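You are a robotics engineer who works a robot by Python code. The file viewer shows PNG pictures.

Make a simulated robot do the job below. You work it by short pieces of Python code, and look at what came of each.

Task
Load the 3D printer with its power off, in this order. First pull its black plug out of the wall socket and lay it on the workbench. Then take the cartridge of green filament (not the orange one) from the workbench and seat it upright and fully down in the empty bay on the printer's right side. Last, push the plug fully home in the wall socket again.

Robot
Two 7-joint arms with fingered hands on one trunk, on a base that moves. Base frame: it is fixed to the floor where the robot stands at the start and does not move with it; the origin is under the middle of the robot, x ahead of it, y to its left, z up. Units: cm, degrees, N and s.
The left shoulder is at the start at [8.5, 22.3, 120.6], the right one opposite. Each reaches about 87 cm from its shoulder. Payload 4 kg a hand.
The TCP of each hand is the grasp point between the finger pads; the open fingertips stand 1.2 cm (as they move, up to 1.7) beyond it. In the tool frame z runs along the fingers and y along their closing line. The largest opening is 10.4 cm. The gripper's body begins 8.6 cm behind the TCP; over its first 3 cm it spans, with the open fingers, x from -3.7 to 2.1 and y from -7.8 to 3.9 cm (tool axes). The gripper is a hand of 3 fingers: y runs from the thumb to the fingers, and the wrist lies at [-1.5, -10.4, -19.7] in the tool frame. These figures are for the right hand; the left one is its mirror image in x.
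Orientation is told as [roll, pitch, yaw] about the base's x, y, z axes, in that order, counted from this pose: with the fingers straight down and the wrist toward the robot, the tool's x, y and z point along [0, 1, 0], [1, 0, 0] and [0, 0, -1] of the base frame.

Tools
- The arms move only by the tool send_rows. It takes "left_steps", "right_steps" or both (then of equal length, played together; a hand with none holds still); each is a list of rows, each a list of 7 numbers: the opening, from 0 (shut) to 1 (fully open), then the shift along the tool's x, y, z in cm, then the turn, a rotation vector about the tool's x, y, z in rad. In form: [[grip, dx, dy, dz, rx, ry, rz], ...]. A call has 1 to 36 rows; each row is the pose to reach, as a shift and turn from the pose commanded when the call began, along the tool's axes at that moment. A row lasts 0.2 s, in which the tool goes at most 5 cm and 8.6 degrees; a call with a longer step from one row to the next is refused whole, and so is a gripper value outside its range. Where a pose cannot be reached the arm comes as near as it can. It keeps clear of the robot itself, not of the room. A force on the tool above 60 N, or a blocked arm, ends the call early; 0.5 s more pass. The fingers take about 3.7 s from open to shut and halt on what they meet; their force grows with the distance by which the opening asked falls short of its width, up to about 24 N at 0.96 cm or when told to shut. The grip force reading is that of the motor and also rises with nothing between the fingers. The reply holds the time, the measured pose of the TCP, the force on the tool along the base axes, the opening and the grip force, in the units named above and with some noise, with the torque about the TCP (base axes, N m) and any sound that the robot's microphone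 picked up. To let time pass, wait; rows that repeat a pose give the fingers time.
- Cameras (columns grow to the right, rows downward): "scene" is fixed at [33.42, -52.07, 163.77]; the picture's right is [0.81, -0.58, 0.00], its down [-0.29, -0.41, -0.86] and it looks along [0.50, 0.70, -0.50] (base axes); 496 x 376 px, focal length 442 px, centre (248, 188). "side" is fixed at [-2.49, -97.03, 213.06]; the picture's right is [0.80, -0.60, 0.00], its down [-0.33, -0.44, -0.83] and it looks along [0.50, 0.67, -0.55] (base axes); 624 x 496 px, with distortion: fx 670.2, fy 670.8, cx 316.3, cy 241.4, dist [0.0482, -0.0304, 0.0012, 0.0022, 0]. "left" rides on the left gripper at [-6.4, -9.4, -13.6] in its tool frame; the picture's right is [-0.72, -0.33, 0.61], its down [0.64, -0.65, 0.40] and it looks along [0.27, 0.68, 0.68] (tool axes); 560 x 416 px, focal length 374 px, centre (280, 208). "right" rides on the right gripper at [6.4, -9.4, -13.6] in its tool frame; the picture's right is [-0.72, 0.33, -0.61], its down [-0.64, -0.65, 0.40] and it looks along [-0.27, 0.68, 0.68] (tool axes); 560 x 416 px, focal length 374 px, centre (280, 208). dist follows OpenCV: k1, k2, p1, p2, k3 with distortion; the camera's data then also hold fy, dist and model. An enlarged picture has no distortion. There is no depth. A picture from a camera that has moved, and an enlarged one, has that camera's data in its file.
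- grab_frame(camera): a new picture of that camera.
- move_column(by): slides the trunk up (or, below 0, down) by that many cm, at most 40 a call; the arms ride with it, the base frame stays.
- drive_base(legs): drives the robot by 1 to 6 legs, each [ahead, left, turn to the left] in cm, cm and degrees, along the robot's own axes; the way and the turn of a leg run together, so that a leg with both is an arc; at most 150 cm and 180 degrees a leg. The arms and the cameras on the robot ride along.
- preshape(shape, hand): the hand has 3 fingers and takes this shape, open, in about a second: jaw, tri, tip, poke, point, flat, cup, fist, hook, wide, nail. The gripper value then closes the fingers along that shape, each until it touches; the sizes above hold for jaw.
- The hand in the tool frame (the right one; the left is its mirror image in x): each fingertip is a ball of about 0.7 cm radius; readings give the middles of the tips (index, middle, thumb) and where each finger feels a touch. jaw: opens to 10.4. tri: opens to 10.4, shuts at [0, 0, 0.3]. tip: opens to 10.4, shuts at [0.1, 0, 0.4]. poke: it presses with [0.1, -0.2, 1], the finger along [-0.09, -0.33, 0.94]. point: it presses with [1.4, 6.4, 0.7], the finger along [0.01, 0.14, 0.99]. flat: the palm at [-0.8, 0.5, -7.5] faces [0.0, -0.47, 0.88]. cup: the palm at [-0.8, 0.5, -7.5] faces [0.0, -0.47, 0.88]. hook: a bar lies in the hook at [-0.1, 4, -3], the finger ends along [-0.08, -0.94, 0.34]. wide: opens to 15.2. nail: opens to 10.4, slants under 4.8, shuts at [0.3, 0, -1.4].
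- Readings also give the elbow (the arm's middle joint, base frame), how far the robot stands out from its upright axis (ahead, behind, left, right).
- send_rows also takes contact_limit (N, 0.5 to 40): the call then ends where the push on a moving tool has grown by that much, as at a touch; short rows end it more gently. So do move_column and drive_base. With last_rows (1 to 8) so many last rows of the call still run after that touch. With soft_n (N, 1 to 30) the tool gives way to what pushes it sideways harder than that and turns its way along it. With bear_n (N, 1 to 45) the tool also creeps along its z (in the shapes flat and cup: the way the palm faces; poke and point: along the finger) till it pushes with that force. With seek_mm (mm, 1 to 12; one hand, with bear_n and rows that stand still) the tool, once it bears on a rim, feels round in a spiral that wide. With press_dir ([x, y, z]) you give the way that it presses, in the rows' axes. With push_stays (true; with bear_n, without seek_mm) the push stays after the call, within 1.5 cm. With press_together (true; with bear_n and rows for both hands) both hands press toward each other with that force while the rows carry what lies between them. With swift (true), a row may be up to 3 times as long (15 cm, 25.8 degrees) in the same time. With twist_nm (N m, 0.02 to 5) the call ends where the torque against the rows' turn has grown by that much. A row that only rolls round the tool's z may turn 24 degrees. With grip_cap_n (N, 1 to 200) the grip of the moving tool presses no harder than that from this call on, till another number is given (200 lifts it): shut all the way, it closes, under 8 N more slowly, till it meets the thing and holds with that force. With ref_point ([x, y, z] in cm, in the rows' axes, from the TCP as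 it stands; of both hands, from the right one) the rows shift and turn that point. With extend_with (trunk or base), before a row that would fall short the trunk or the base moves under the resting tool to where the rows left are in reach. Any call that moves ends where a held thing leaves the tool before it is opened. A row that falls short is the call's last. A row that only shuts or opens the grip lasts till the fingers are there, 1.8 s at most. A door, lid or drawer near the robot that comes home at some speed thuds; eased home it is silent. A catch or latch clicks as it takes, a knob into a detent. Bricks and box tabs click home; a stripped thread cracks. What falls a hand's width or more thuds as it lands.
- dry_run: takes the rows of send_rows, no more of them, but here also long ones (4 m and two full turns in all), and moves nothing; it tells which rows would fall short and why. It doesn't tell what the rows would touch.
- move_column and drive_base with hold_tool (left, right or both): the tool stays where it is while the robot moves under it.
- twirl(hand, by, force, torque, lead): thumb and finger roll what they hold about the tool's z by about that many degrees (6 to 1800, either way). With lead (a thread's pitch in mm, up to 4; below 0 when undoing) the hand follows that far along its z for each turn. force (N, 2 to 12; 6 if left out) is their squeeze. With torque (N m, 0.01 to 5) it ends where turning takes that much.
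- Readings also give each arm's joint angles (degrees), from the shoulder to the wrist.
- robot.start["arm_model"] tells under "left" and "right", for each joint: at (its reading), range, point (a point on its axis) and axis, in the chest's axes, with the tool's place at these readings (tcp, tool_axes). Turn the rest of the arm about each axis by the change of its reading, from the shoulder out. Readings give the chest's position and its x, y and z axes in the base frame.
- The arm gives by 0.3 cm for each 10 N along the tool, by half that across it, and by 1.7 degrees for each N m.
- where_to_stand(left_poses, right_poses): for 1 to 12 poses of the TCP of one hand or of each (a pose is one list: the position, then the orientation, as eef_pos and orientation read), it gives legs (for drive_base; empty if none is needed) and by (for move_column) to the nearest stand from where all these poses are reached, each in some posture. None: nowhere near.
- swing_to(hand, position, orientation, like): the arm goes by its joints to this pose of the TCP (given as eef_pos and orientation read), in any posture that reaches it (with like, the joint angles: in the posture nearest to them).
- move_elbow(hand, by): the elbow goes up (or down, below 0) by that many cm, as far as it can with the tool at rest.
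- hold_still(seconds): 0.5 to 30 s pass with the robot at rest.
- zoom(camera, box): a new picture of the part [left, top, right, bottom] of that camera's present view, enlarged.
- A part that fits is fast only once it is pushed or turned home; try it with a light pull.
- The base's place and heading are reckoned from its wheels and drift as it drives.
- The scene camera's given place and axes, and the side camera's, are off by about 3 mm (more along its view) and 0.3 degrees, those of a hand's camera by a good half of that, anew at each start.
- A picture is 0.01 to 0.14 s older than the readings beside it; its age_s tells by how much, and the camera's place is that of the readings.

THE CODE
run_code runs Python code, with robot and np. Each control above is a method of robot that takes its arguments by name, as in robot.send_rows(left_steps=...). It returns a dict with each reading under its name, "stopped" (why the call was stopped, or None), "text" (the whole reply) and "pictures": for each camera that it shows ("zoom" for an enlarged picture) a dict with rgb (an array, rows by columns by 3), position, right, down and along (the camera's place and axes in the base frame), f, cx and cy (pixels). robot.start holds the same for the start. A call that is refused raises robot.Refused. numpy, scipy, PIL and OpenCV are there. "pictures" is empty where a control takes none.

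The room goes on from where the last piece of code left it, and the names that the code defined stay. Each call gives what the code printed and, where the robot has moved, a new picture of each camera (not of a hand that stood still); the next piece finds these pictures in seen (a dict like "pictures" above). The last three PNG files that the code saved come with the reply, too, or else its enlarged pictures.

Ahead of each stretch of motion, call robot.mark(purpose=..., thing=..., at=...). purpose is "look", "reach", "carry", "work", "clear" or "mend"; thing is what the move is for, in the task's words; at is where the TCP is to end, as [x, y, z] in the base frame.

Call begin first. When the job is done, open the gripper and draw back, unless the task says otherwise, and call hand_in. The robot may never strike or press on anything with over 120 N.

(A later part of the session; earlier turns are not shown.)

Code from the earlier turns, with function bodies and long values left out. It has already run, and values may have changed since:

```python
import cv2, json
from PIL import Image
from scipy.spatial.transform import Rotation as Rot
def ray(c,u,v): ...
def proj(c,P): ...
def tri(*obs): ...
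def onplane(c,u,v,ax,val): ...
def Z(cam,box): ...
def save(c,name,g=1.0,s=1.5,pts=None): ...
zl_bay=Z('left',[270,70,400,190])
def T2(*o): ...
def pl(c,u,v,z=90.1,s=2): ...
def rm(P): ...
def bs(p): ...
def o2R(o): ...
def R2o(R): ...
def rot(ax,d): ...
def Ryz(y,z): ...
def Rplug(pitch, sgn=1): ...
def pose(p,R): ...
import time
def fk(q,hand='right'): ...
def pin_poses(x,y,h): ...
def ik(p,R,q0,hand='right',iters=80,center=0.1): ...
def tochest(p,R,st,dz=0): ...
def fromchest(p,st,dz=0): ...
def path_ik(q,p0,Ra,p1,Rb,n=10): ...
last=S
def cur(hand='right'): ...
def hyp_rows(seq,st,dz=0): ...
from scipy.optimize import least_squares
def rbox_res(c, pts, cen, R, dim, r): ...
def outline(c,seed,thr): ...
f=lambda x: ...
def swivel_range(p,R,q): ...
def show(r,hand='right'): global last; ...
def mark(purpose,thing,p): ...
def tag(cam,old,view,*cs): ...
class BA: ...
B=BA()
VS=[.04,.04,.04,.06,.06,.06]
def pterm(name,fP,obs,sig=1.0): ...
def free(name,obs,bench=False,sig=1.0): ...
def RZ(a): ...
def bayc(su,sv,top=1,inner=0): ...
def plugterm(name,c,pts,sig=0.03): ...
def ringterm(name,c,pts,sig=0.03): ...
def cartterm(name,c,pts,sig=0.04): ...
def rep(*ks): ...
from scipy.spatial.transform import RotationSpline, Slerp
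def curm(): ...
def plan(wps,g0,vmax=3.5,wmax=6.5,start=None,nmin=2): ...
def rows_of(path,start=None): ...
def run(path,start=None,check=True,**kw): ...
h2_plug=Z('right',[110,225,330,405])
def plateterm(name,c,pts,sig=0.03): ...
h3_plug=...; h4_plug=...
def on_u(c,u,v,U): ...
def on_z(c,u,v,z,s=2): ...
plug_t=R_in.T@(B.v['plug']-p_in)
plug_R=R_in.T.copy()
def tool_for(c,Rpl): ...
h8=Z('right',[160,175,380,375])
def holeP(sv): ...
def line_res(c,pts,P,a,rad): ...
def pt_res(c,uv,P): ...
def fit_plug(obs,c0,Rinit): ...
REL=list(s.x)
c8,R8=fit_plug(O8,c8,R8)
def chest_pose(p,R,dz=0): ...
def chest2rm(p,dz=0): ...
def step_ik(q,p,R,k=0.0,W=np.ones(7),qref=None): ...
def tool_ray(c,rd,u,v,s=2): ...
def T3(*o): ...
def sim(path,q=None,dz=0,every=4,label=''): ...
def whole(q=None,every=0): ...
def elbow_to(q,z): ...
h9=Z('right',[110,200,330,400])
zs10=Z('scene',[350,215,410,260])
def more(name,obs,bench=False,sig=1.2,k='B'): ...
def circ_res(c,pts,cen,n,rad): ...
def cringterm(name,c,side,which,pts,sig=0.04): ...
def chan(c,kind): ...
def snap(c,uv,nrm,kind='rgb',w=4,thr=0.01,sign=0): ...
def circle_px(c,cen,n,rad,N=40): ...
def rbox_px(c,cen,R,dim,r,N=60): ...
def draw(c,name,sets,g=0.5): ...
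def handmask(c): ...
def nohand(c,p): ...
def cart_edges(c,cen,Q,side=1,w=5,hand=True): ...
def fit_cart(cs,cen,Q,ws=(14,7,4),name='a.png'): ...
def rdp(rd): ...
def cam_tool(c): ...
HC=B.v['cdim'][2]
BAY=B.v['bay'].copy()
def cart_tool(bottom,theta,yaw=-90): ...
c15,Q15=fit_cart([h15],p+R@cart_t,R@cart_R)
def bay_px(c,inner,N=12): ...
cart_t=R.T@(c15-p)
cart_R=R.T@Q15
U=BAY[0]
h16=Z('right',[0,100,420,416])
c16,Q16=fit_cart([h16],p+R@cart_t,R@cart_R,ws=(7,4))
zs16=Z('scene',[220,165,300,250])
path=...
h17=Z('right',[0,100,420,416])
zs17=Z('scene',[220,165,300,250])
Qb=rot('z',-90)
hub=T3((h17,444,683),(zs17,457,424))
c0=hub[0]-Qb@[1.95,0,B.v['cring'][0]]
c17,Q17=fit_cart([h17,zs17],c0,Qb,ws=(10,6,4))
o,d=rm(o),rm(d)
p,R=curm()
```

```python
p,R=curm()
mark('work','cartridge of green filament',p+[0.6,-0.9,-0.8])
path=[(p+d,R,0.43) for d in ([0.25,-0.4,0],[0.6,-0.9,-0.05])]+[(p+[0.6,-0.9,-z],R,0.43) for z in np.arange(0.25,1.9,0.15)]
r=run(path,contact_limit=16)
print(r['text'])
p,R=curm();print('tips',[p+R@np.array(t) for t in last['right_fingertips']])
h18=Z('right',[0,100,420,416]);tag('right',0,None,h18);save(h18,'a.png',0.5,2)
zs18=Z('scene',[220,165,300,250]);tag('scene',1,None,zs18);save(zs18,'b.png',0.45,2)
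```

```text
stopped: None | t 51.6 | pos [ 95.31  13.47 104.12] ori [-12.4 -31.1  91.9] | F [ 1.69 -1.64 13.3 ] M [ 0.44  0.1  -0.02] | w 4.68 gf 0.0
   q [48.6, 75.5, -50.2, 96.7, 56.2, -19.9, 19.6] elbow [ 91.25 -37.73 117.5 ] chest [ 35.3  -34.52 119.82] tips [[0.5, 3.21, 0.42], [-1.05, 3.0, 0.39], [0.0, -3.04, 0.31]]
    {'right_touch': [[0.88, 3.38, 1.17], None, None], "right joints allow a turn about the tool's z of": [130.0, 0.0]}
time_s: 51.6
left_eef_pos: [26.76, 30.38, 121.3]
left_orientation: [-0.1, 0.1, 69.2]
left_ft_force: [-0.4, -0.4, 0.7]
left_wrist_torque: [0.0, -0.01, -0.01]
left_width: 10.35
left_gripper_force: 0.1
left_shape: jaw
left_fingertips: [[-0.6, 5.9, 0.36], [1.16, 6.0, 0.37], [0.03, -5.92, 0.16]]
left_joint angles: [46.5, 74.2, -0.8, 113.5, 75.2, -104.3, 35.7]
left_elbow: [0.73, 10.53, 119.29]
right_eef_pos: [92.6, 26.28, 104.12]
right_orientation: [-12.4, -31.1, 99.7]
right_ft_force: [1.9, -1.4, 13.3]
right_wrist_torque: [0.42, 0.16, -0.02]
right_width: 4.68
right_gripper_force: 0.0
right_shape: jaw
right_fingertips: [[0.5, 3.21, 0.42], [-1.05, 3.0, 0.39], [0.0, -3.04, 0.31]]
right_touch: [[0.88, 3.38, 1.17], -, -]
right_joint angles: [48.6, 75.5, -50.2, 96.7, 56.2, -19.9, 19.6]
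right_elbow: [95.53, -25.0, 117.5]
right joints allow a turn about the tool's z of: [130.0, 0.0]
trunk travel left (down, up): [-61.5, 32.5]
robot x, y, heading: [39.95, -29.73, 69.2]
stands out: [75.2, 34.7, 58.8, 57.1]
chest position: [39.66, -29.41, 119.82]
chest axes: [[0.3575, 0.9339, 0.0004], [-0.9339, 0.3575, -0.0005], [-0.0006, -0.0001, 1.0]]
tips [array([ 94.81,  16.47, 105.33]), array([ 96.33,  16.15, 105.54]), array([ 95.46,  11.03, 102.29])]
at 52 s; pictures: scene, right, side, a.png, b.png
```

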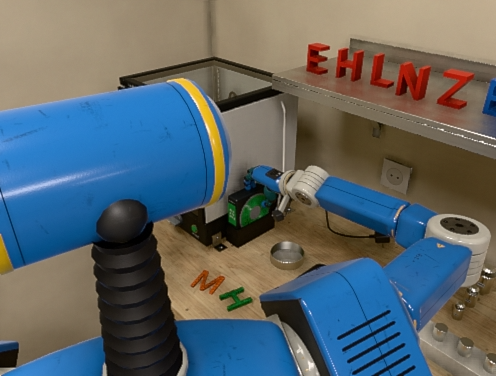

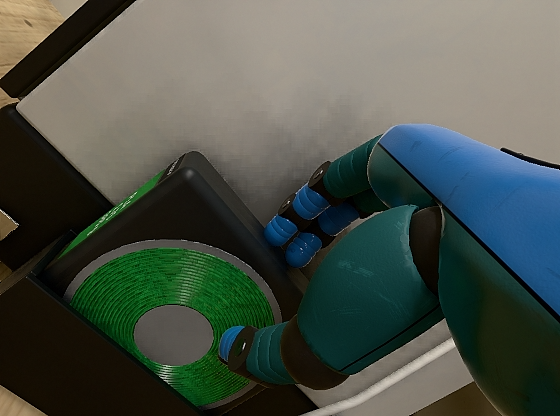

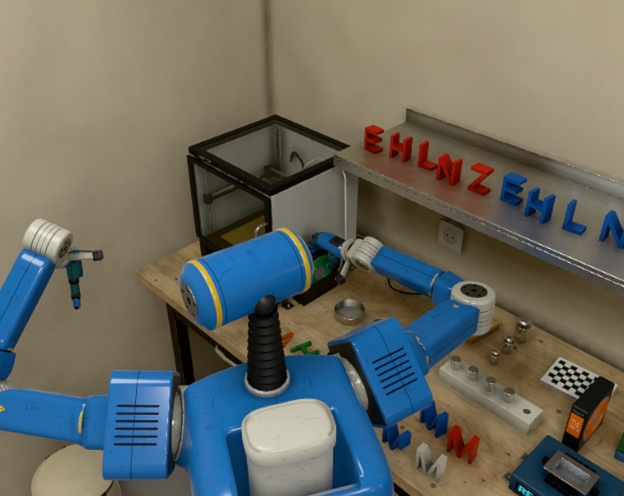

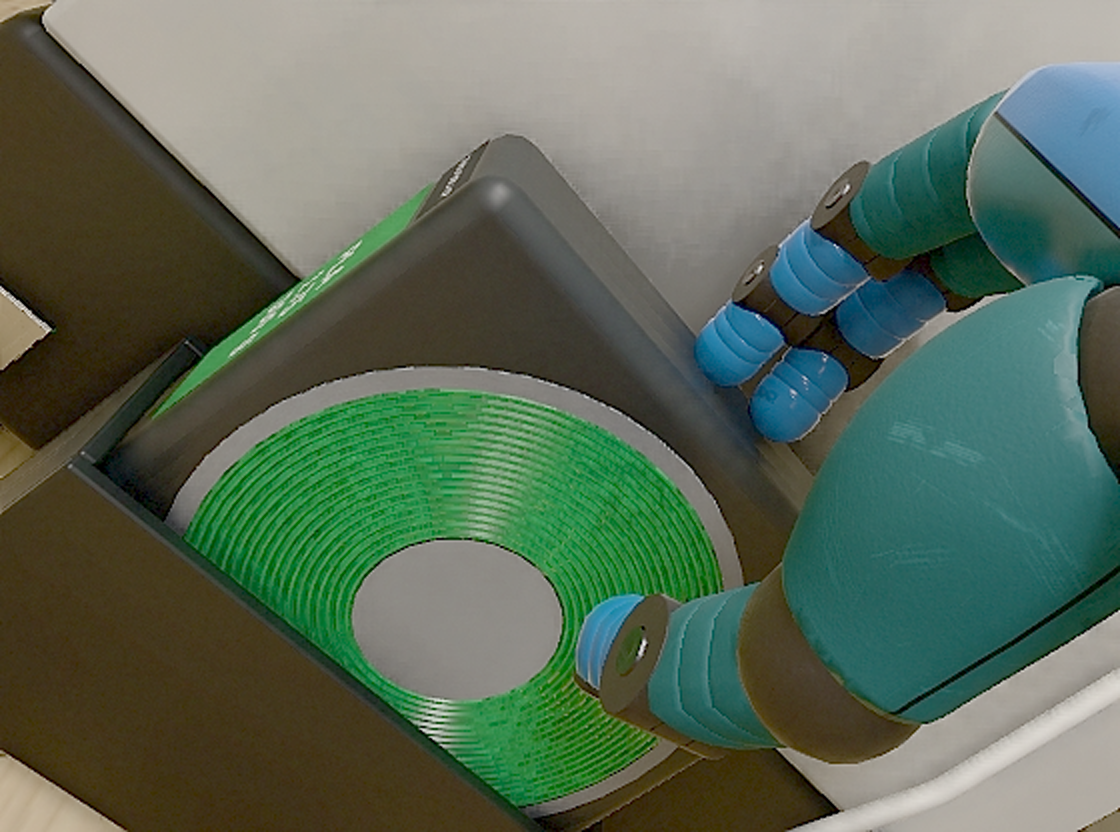

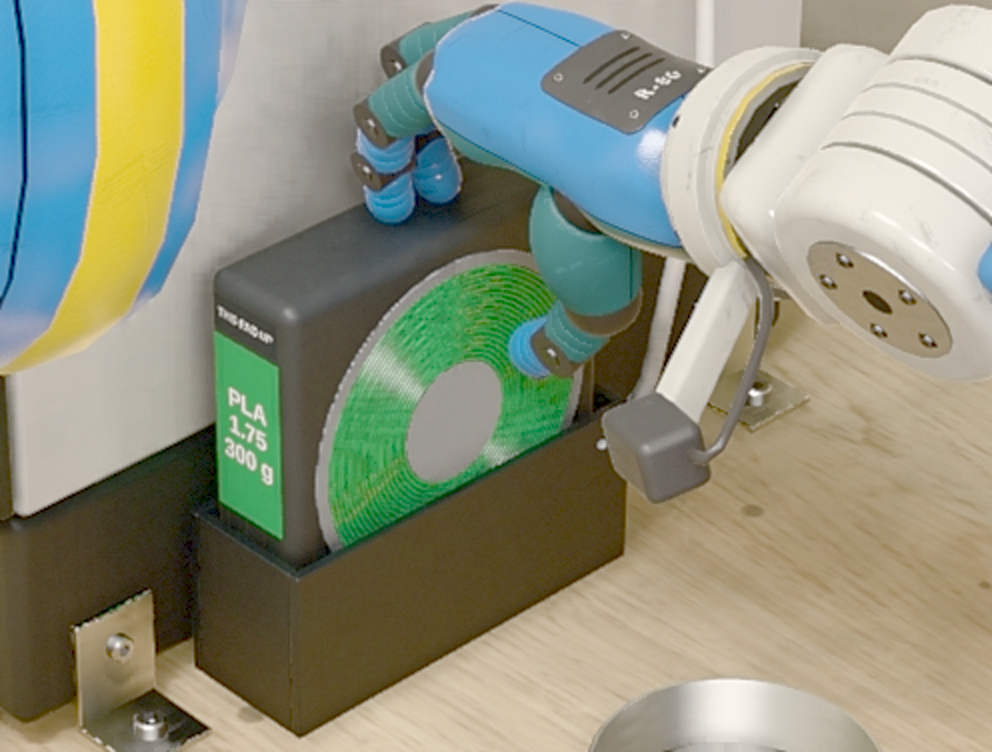

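```python
g=cv2.GaussianBlur(zl_bay['rgb'].astype(np.float32).mean(2),(0,0),2.0)
im=np.clip(g/8*255,0,255).astype(np.uint8);im=cv2.cvtColor(cv2.resize(im[40:260,110:340],None,fx=4,fy=4),cv2.COLOR_GRAY2RGB)
P=bayc(1,-1,1,1)(B.v)
for z,col in ((91.2,(255,0,0)),(90.4,(0,255,0))):
    for d in ([0,0],[-1.5,0],[-3,0],[0,1],[0,2]):
        u,v=proj(B.cam(zl_bay),bs([P[0]+d[0],P[1]+d[1],z]));cv2.circle(im,(int((u-110)*4),int((v-40)*4)),3,col,-1)
Image.fromarray(im).save('a.png')
def plug_edges(c,cen,R,w,hand=True):
    cam=B.cam(c);uv,n=rbox_px(cam,cen,R,B.v['pdim'][:3],B.v['pdim'][3],60)
    ax=cen+R@[REL[0],0,0]
    rs=np.array([ray(cam,*p)[1] for p in uv]);keep=[]
    a0,a1=proj(cam,bs(ax+R@[0,0,-1.7])),proj(cam,bs(ax+R@[0,0,-3.6]));rp=REL[1]*cam['f']/((bs(ax)-cam['position'])@cam['along'])
    t=np.clip((uv-a0)@(a1-a0)/((a1-a0)@(a1-a0)),0,1);keep=np.linalg.norm(uv-a0-t[:,None]*(a1-a0),axis=1)>rp+6
    o=snap(c,uv[keep],n[keep],'rgb',w,0.02,1)
    sidev=np.cross(R[:,2],ax-rm(cam['position']));sidev/=np.linalg.norm(sidev);U=[];N=[]
    for sg in (1,-1):
        for z in np.linspace(-2.3,-3.25,5):
            q=ax+R@[0,0,z]+sg*REL[1]*sidev;a=proj(cam,bs(q));b=proj(cam,bs(q+sg*0.05*sidev))-a;U.append(a);N.append(b/np.linalg.norm(b))
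    e=snap(c,np.array(U),np.array(N),'rgb',w,0.03,1)
    return (nohand(c,o),nohand(c,e)) if hand else (o,e)
def auto_plug(cs,cen,R,ws=(10,6,4),name='b.png',wts=None,extra=None):
    wts=wts or [1]*len(cs)
    for w in ws:
        E=[plug_edges(c,cen,R,w) for c in cs]
        def f(x):
            Q=Rot.from_rotvec(x[3:]).as_matrix()@R;out=[]
            for c,(o,e),k in zip(cs,E,wts):
                cam=B.cam(c)
                if len(o): out.append(k*rbox_res(cam,o,x[:3],Q,B.v['pdim'][:3],B.v['pdim'][3]))
                if len(e): out.append(k*line_res(cam,e*2,x[:3]+Q@[REL[0],0,0],Q[:,2],REL[1]))
            if extra: out.append(extra(x[:3],Q))
            return np.concatenate(out)
        s=least_squares(f,np.r_[cen,0,0,0],loss='cauchy',f_scale=0.008*w);cen=s.x[:3];R=Rot.from_rotvec(s.x[3:]).as_matrix()@R
    sd_=np.sqrt(np.diag(np.linalg.pinv(s.jac.T@s.jac)))*0.02
    print('n',len(s.fun),'mad',np.median(np.abs(s.fun)).round(3),'sd',sd_[:3],np.degrees(sd_[3:]));draw(cs[0],name,E[0]);return cen,R
c9,R9=auto_plug([h9,zs10],c8,R8,wts=[1,0.5])
print(c9,Rot.from_matrix(R9@rot('y',-90)).as_euler('xyz',degrees=True),'pin tips',c9+R9@[3.4,.95,0],c9+R9@[3.4,-.95,0])
zs19=Z('scene',[350,215,410,260]);tag('scene',1,None,zs19);draw(zs19,'c.png',[rbox_px(B.cam(zs19),c9,R9,B.v['pdim'][:3],B.v['pdim'][3],40)[0]])
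```

```text
n 128 mad 0.011 sd [0.01 0.01 0.01] [0.4  0.47 0.28]
[117.45 -11.73  93.03] [ -1.95 -13.03 -56.63] pin tips [118.57 -11.91  89.68] [116.98 -12.95  89.75]
at 52 s; pictures: a.png, b.png, c.png
```

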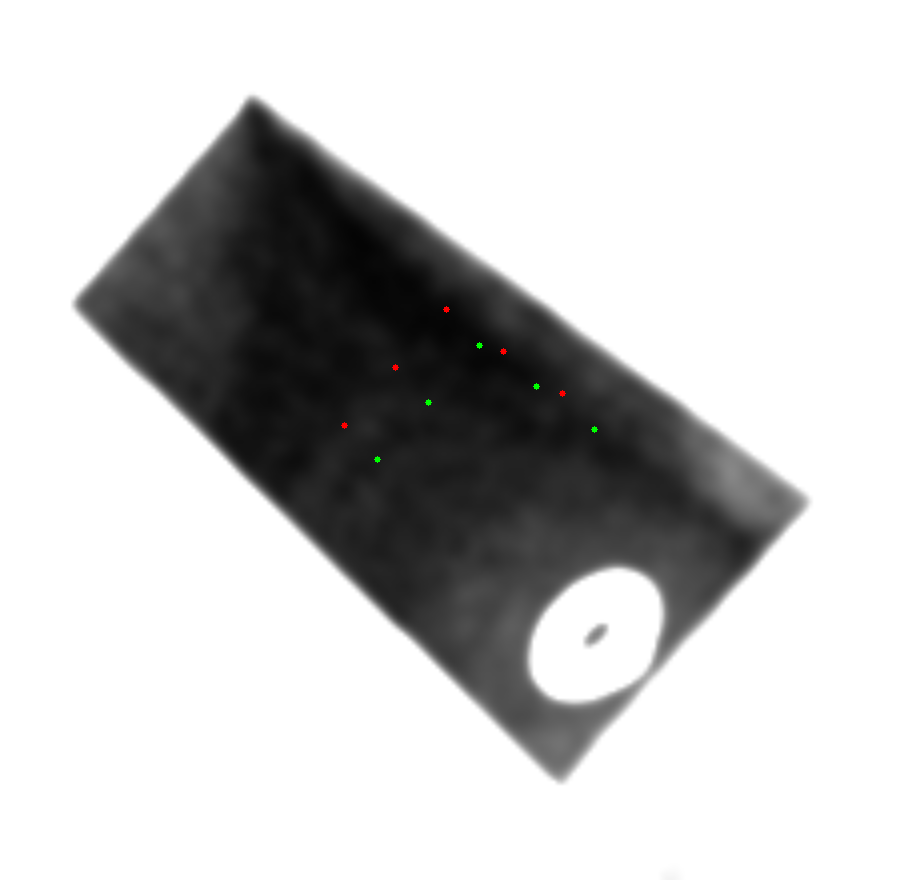

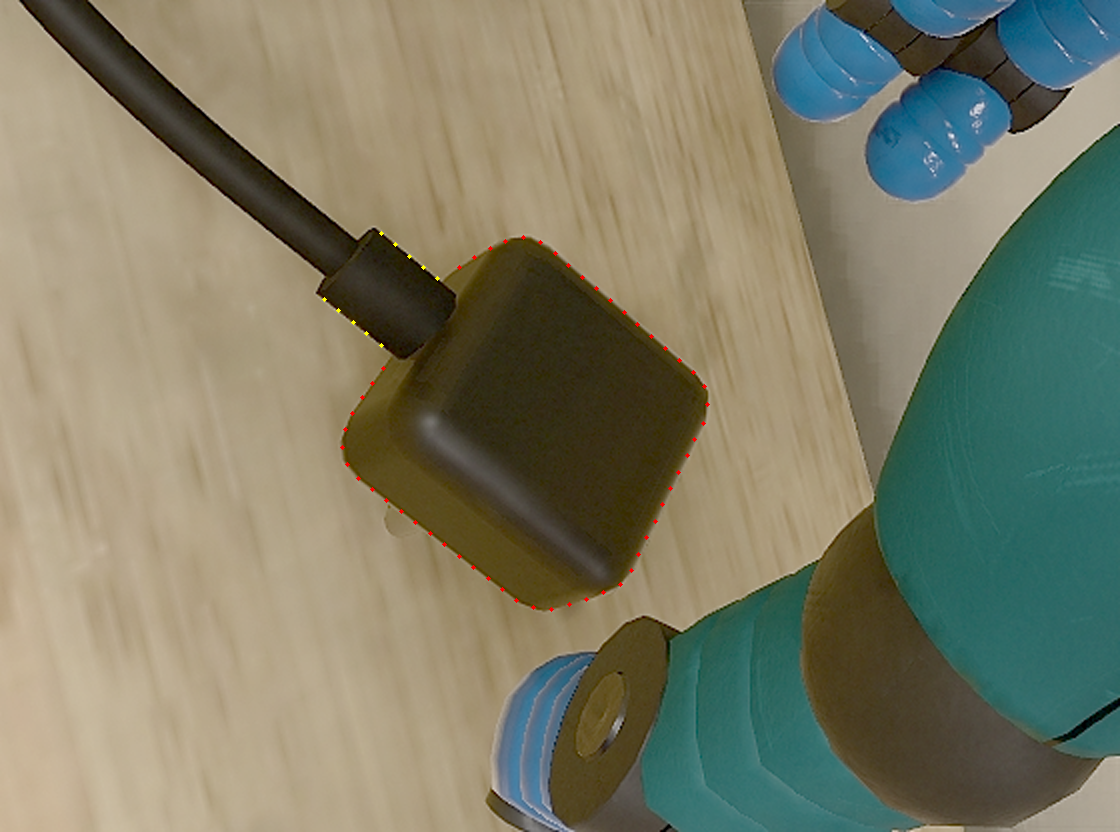

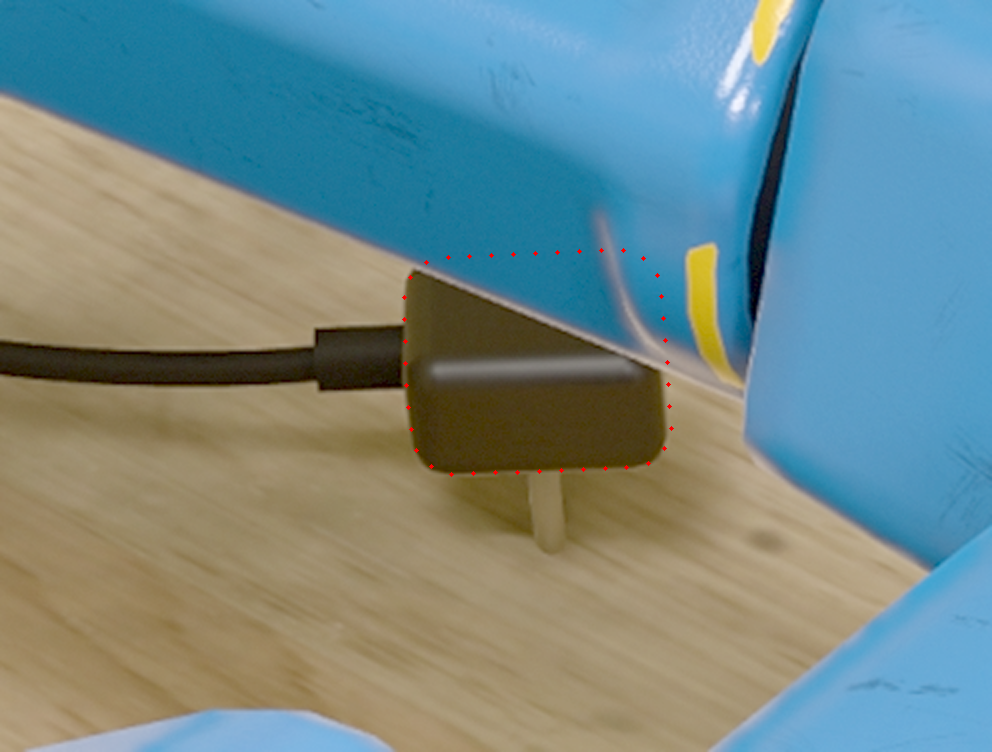

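```python
cmd=path[-1][:2]
PIT=14
plug_t0,plug_R0=plug_t.copy(),plug_R.copy()
R_s=Rplug(PIT)
plug_R=R_s.T.copy();plug_t=R_s.T@np.array([0.58,-0.08,0.1])
e=Rot.from_matrix(R9@rot('y',-90)).as_euler('xyz',degrees=True)
Rrest=rot('z',e[2])@rot('y',90+e[1]);crest=np.array([117.35,-11.73,93.15])
pg2,Rg2=tool_for(crest,Rrest);print(pg2,R2o(Rg2))
mark('clear','cartridge of green filament',cmd[0]+[0.5,-4,4.5])
pathA=plan([(cmd[0]+[0,-0.2,2.5],cmd[1],0.43),(cmd[0]+[0.5,-4,4.5],cmd[1],0.48)],0.43,vmax=2.5,start=cmd)
pathB=plan([([108,-5,104],Slerp([0,1],Rot.from_matrix([cmd[1],Rg2]))(0.6).as_matrix(),0.66),(pg2+[0,0,5],Rg2,0.66)],0.48,start=pathA[-1][:2])
q=sim(pathA+pathB,every=4)
pathC=plan([(pg2,Rg2,0.6),(pg2+[0,0,3],Rg2,0),([121,-6.4,105],R_s,0),([127,-6.4,105],R_s,0)],0.6,start=pathB[-1][:2]);sim(pathC,q,every=5)
print(robot.dry_run(right_steps=rows_of((pathA+pathB+pathC)[::2],cmd))['text'])
r=run(pathA,start=cmd)
mark('reach','black plug',pg2)
r=run(pathB,start=pathA[-1][:2])
h20=Z('right',[110,200,330,400]);tag('right',0,None,h20)
c20,R20=auto_plug([h20,h9,zs10],c9,R9,wts=[1,0.6,0.4],name='a.png')
print(c20,Rot.from_matrix(R20@rot('y',-90)).as_euler('xyz',degrees=True))
```

```text
[117.29 -11.5   93.69] [ 0.97  0.   33.37]
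 3 [ 52.  82. -52. 100.  66. -21.  15.] tcp [ 96.  11. 107.] el [ 91. -40. 121.] wr [ 94.  -8. 119.] minz 118.2
 7 [ 46.  92. -49. 104.  65. -25.  27.] tcp [100.   4. 107.] el [ 90. -45. 124.] wr [ 96. -14. 120.] minz 118.2
 11 [ 44.  98. -51.  98.  73. -34.  35.] tcp [108.  -5. 104.] el [ 89. -47. 126.] wr [101. -18. 121.] minz 118.2
 15 [ 46.  91. -54.  79.  78. -47.  34.] tcp [116. -11.  99.] el [ 90. -45. 123.] wr [109. -19. 119.] minz 118.2
 16 [ 46.  90. -54.  75.  78. -49.  34.] tcp [117. -11.  99.] el [ 90. -44. 123.] wr [110. -19. 118.] minz 118.2
 4 [ 47.  91. -56.  81.  67. -47.  35.] tcp [117. -11.  99.] el [ 90. -45. 123.] wr [107. -18. 118.] minz 120.7
 9 [ 49.  92. -58.  91.  40. -47.  31.] tcp [118.  -9. 103.] el [ 90. -45. 124.] wr [102. -16. 118.] minz 120.7
 14 [ 47.  90. -60.  93.  12. -41.  26.] tcp [120.  -7. 105.] el [ 90. -44. 123.] wr [101. -15. 114.] minz 120.7
 19 [ 46.  84. -61.  75.  -5. -23.  25.] tcp [127.  -6. 105.] el [ 91. -42. 120.] wr [108. -17. 111.] minz 120.1
every row is in reach
right fingertips at the last pose, as now bent (base frame): [[126.6, 14.3, 104.4], [127.0, 14.1, 105.9], [127.5, 8.0, 104.9]]
stopped: None | t 53.2 | pos [ 95.93   9.63 107.36] ori [-12.  -29.7  91.9] | F [-0.5   0.07 -0.9 ] M [-0.04  0.03  0.  ] | w 4.87 gf 0.1
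   q [50.5, 85.4, -51.9, 102.8, 65.7, -19.4, 16.9] elbow [ 91.16 -41.21 122.06] chest [ 35.73 -34.27 119.94] tips [[0.59, 3.17, 0.43], [-1.03, 3.27, 0.41], [-0.02, -3.21, 0.29]]
    {"right joints allow a turn about the tool's z of": [0.0, 0.0]}
stopped: None | t 56.8 | pos [117.35 -11.46  98.62] ori [ 1.   0.2 33.5] | F [-0.19  0.83 -0.4 ] M [ 0.02 -0.02  0.  ] | w 6.69 gf 0.0
   q [46.4, 91.1, -55.0, 77.0, 79.2, -47.8, 34.1] elbow [ 90.6 -44.3 123.4] chest [ 35.56 -34.25 119.89] tips [[0.6, 4.08, 0.44], [-1.03, 4.13, 0.39], [-0.01, -4.2, 0.32]]
    {"right joints allow a turn about the tool's z of": [100.0, -70.0]}
n 176 mad 0.013 sd [0.01 0.   0.01] [0.52 0.51 0.31]
[117.49 -11.71  93.  ] [ -1.64 -13.53 -57.25]
at 57 s; pictures: scene, right, side, a.png
```

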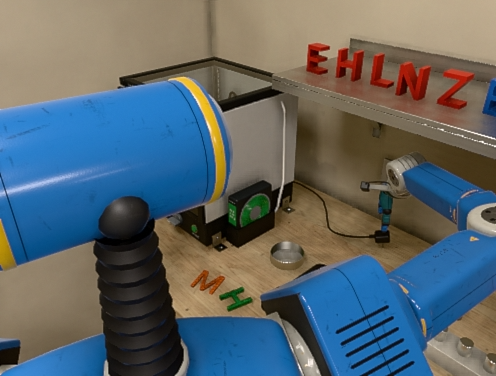

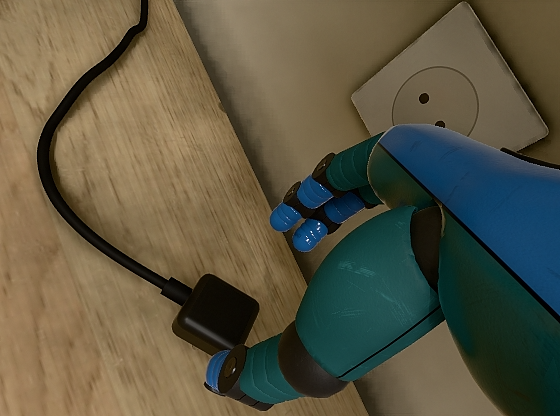

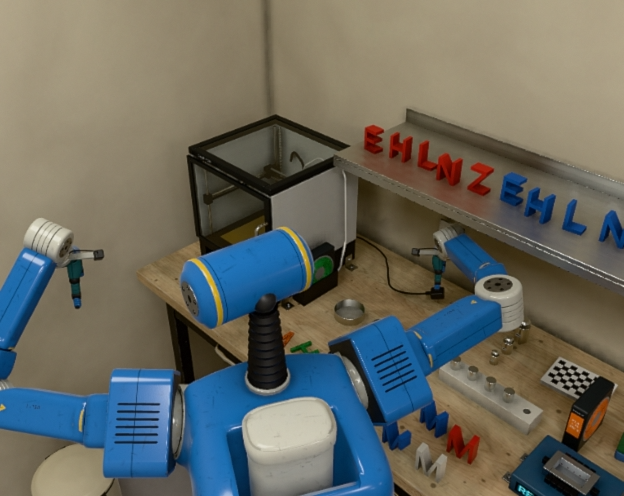

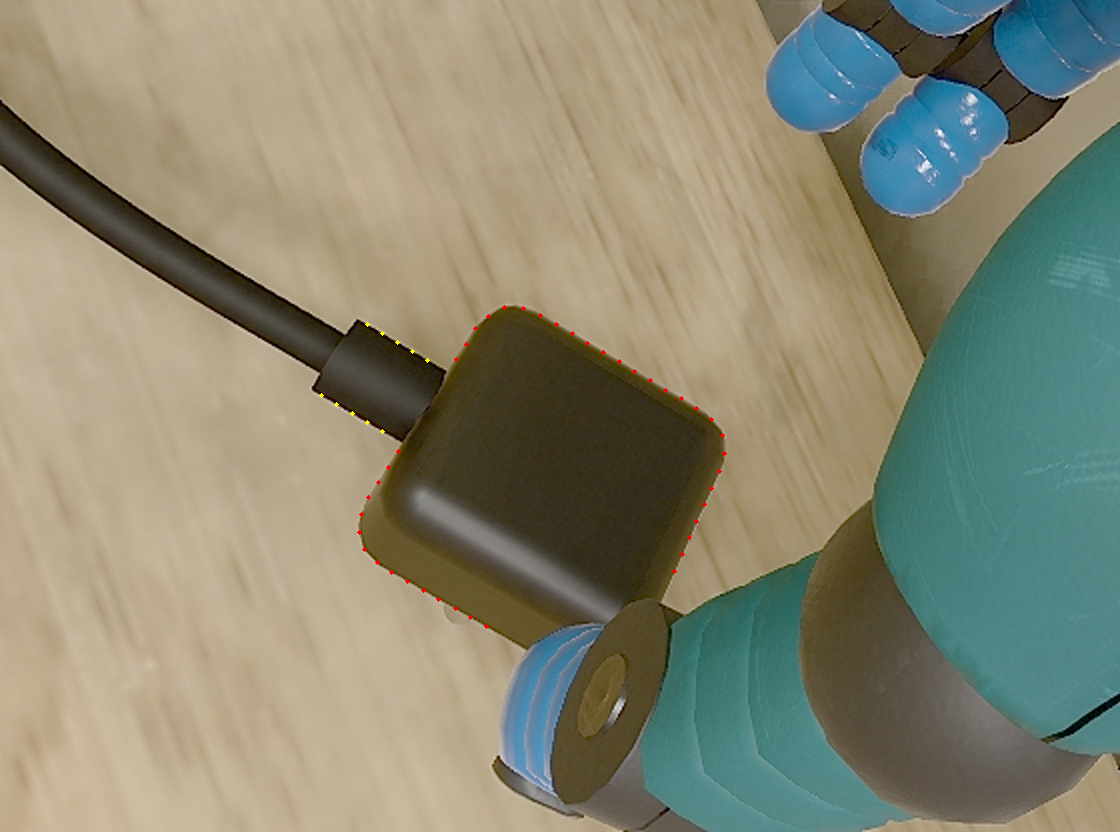

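```python
tag('right',0,'r20',h20);B.var('r20',np.zeros(6),VS);tag('right',0,'r9',h9);B.var('r9',np.zeros(6),VS);tag('right',0,'r8',h8);B.var('r8',np.zeros(6),VS)
for k in list(B.prior):
    if k[0] in 'rl' and k[1:].isdigit(): B.prior[k]=(np.zeros(6),np.array([.06,.06,.06,.1,.1,.1]))
h20s=Z('right',[345,0,555,155]);tag('right',0,'r20',h20s)
B.var('rest',[*c20,-13.5,-57.2]);B.var('rel',REL);B.var('pinL',[3.2])
def restP(V): return V['rest'][:3],RZ(V['rest'][4])@rot('y',90+V['rest'][3])
def sockP(V): return V['plug'],RZ(V['psi'][0])
def addplug(name,c,fP,sig,hand=True):
    o,e=plug_edges(c,*fP(B.v),4,hand)
    def t(V):
        cen,Q=fP(V);cam=B.cam(c,V)
        return np.r_[rbox_res(cam,o,cen,Q,V['pdim'][:3],V['pdim'][3]),line_res(cam,e*2,cen+Q@[V['rel'][0],0,0],Q[:,2],V['rel'][1])]/sig
    B.terms[name]=t;return o,e
addplug('re20',h20,restP,.03);addplug('re9',h9,restP,.03);addplug('re8',h8,restP,.03);addplug('res',zs10,restP,.06)
E3=addplug('pl_3',h3_plug,sockP,.03);E2=addplug('pl_2',h2_plug,sockP,.03)
pinc=lambda V:restP(V)[0]+restP(V)[1]@[V['pinL'][0],-0.95,0]
pterm('pin',pinc,[(h9,403,519),(zs10,550,539),(h20,461,606)],1.5)
B.terms['pinz']=lambda V:np.array([(pinc(V)[2]-0.22-V['zb'][0])/0.05])
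cam=B.cam(h20s);Q=RZ(B.v['psi'][0]);rc=B.v['plug']+Q[:,0]*B.v['pdim'][0]/2
o=nohand(h20s,snap(h20s,*rbox_px(cam,rc+Q[:,0]*B.v['plate'][0]/2,Q,B.v['plate'][:3],B.v['plate'][3],32),'rgb',6,0.015,-1));plateterm('pt_20',h20s,o*2,0.04)
u,v=proj(cam,bs(holeP(1)(B.v)));g=h20s['rgb'].mean(2);yy,xx=np.mgrid[:g.shape[0],:g.shape[1]];near=np.hypot(xx-u,yy-v)<24;m=near&(g<(g[near].min()+g[near].max())/2)
pterm('hole20',holeP(1),[(h20s,2*(xx[m].mean()+.5),2*(yy[m].mean()+.5))]);print(u,v,xx[m].mean()+.5,yy[m].mean()+.5,'hole area px',m.sum())
draw(h3_plug,'a.png',E3);draw(h20s,'b.png',[o])
```

```text
208.15882979055993 263.30632811837654 210.85384615384615 262.7478632478632 hole area px 585
at 57 s; pictures: a.png, b.png
```

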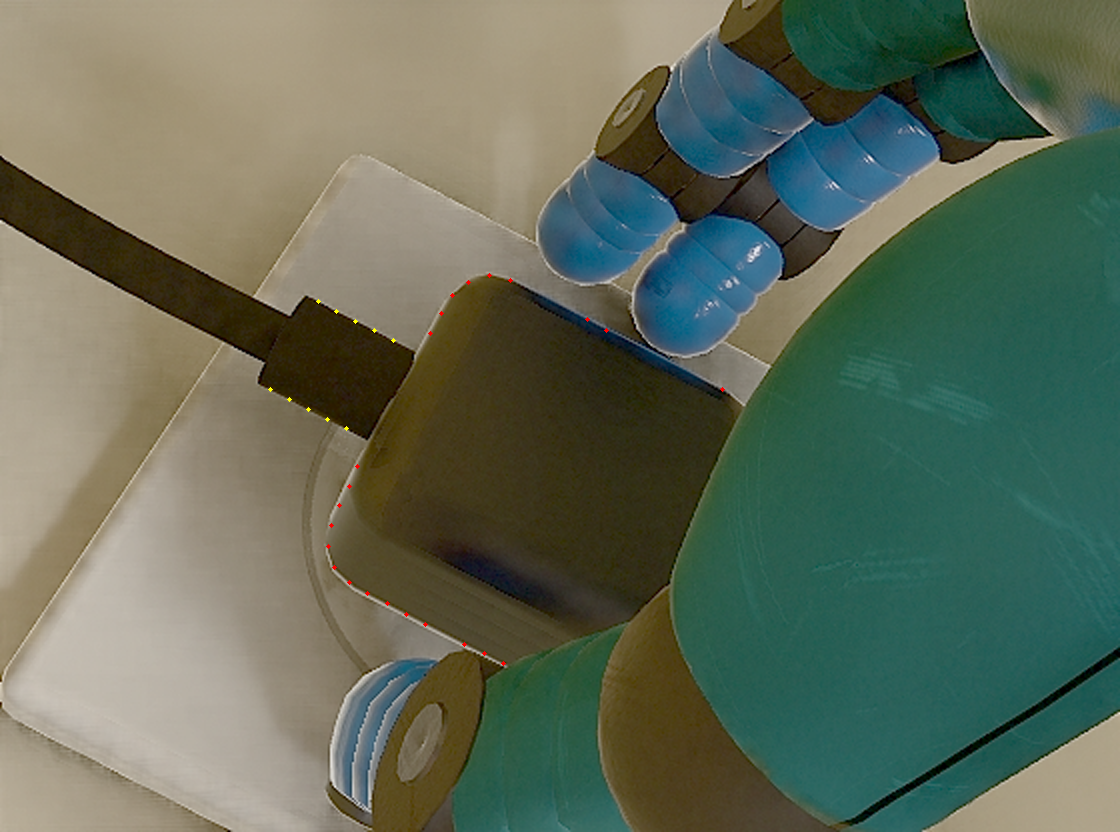

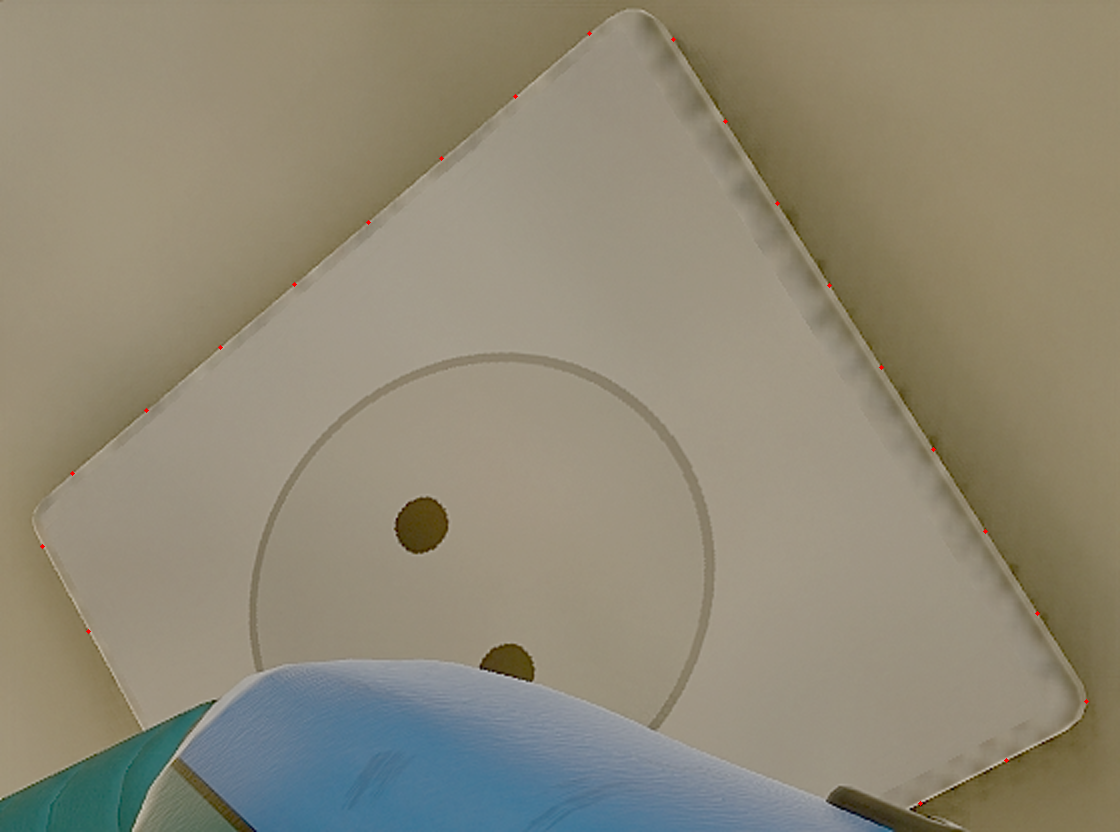

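```python
t=time.time();B.solve(False);print(time.time()-t);rep('right','psi','zb','plug','pdim','ring','rest','rel','pinL','r20','r3','r5')
REL=list(B.v['rel'])
print({k:np.round(np.std(B.terms[k](B.v)),1) for k in ('re20','re9','re8','res','pl_3','pl_2','pin','pt_20')},B.terms['pinz'](B.v))
# bias of the partial view: fit the picture taken while the plug was gripped in the socket
c4,R4=auto_plug([h4_plug],*sockP(B.v),ws=(6,4),name='a.png')
print(c4-B.v['plug'],Rot.from_matrix(R4).as_euler('xyz',degrees=True),'pin mid',c4+R4@[3.3,0,0]-B.v['plug'])
```

```text
61.975557804107666
right [-0.08 -0.16 -0.03 -0.11 -0.04  0.08] +- [0.04 0.04 0.04 0.08 0.07 0.05]
psi [-0.21] +- [0.1]
zb [90.01] +- [0.07]
plug [127.44  -6.43 104.99] +- [0.06 0.05 0.03]
pdim [2.36 3.56 3.97 0.61] +- [0.03 0.02 0.01 0.02]
ring [2.48 0.02] +- [0.01 0.02]
rest [117.48 -11.69  92.99 -13.26 -57.21] +- [0.06 0.04 0.05 0.36 0.23]
rel [-0.2   0.54] +- [0.01 0.  ]
pinL [2.83] +- [0.04]
r20 [-0.02  0.02  0.03 -0.01 -0.03  0.  ] +- [0.04 0.04 0.04 0.08 0.08 0.06]
r3 [-0.03 -0.04  0.02  0.02 -0.01  0.08] +- [0.04 0.04 0.04 0.09 0.09 0.08]
r5 [ 0.    0.02 -0.08 -0.05 -0.    0.01] +- [0.04 0.04 0.05 0.09 0.08 0.09]
{'re20': np.float64(0.3), 're9': np.float64(0.2), 're8': np.float64(0.1), 'res': np.float64(0.2), 'pl_3': np.float64(0.3), 'pl_2': np.float64(0.8), 'pin': np.float64(0.3), 'pt_20': np.float64(0.1)} [0.11]
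n 21 mad 0.003 sd [0.14 0.08 0.01] [0.7  1.2  5.19]
[ 0.02 -0.12 -0.03] [-0.66  1.57  3.84] pin mid [ 3.31  0.1  -0.12]
at 57 s; pictures: a.png
```

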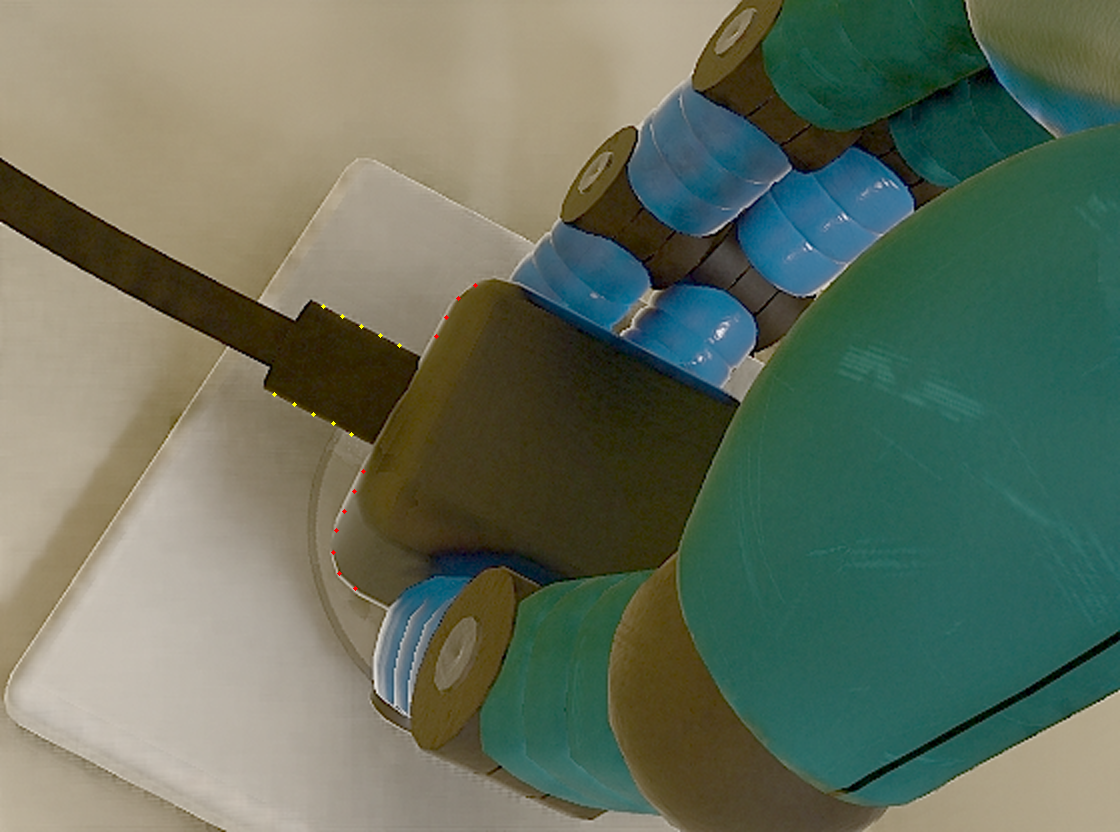

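```python
plug_t=R_s.T@np.array([0.52,-0.06,0.08])
pg2,Rg2=tool_for(*restP(B.v));print(pg2,R2o(Rg2))
cmd=pathB[-1][:2]
mark('reach','black plug',pg2)
path=plan([(pg2,Rg2,0.5)],0.66,vmax=1.8,start=cmd)
r=run(path,start=cmd);cmd=path[-1][:2]
h21=Z('right',[160,175,380,375]);tag('right',0,None,h21);read21=r
p,R=curm();c21,R21=auto_plug([h21],*restP(B.v),ws=(8,4),name='a.png',extra=lambda c,Q:np.r_[(c-B.v['rest'][:3])*0.2,Rot.from_matrix(Q@restP(B.v)[1].T).as_rotvec()*2])
print('in tool',R.T@(c21-p),'wanted',plug_t)
if r['stopped'] is None and np.linalg.norm(R.T@(c21-p)-plug_t)<0.3:
    r=robot.send_rows(right_steps=[[0.0,0,0,0,0,0,0]]);show(r);read22=r
    h22=Z('right',[160,175,380,375]);tag('right',0,None,h22);save(h22,'b.png',0.5,2)
    zs22=Z('scene',[350,215,410,260]);tag('scene',1,None,zs22);save(zs22,'c.png',0.6,2)
```

```text
[117.43 -11.49  93.48] [ 0.74  0.   32.79]
stopped: None | t 58.1 | pos [117.58 -11.26  93.47] ori [ 1.   0.3 33. ] | F [ 0.15  0.38 -0.4 ] M [ 0.03 -0.02  0.  ] | w 5.16 gf 0.1
   q [42.9, 87.3, -56.2, 74.5, 75.9, -43.1, 36.5] elbow [ 90.68 -43.49 120.94] chest [ 35.57 -34.24 119.89] tips [[0.55, 3.18, 0.36], [-1.13, 3.3, 0.46], [0.0, -3.21, 0.25]]
    {"right joints allow a turn about the tool's z of": [100.0, -60.0]}
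n 35 mad 0.007 sd [0.04 0.01 0.05] [0.47 0.52 0.28]
in tool [-0.36 -0.36  0.4 ] wanted [-0.2  -0.06  0.49]
at 58 s; pictures: scene, right, side, a.png
```

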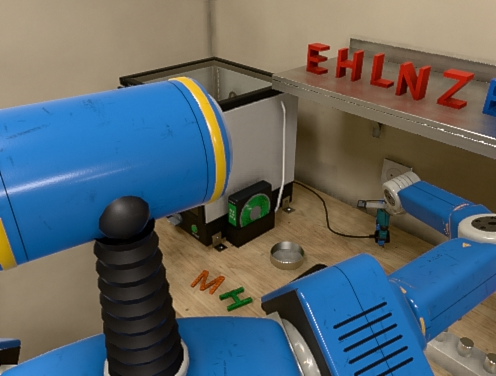

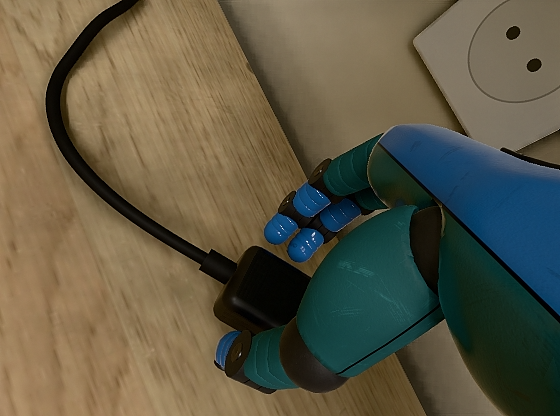

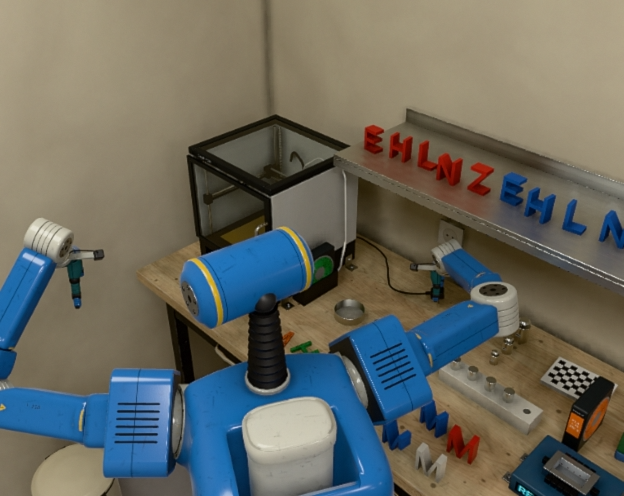

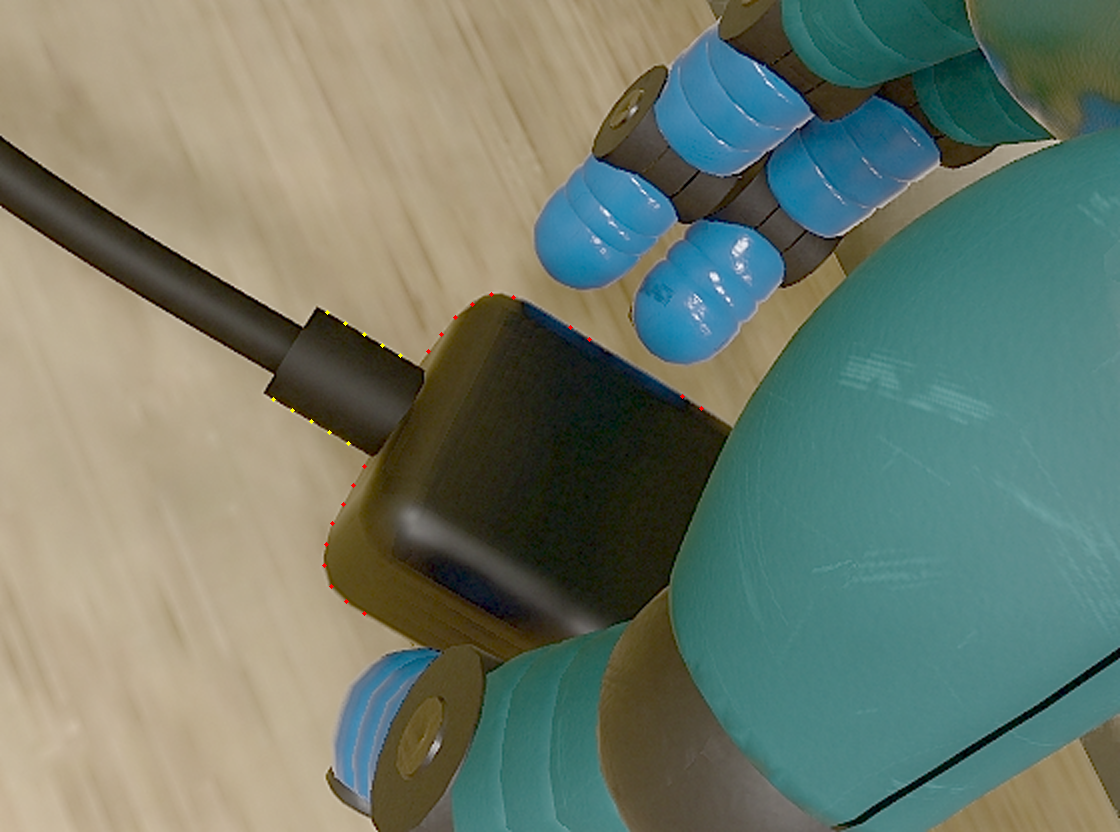

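```python
d=[-0.15,-0.31,-0.08]
r=robot.send_rows(right_steps=[[0.46,*d,0,0,0],[0.41,*d,0,0,0],[0.0,*d,0,0,0]]);show(r);read22=r
h22=Z('right',[160,175,380,375]);tag('right',0,None,h22);save(h22,'b.png',0.5,2)
zs22=Z('scene',[350,215,410,260]);tag('scene',1,None,zs22);save(zs22,'c.png',0.6,2)
```

```text
stopped: None | t 60.2 | pos [117.37 -11.6   93.49] ori [ 1.   0.3 33. ] | F [-0.03 -0.2  -1.1 ] M [-0.01 -0.01  0.01] | w 2.91 gf 24.4
   q [42.5, 87.9, -56.1, 75.4, 75.8, -42.9, 37.0] elbow [ 90.96 -44.09 121.45] chest [ 35.57 -34.25 119.89] tips [[0.49, 2.19, 0.48], [-1.12, 2.32, 0.48], [-0.07, -2.17, 0.33]]
    {'left_mean force': [-0.26, 0.07, 0.18], 'right_mean force': [-0.07, -0.07, 0.17], 'right_touch': [[0.53, 1.87, 0.47], [-1.07, 1.76, 0.38], [-0.03, -1.8, 0.35]], "right joints allow a turn about the tool's z of": [100.0, -60.0]}
at 60 s; pictures: scene, right, side, b.png, c.png
```

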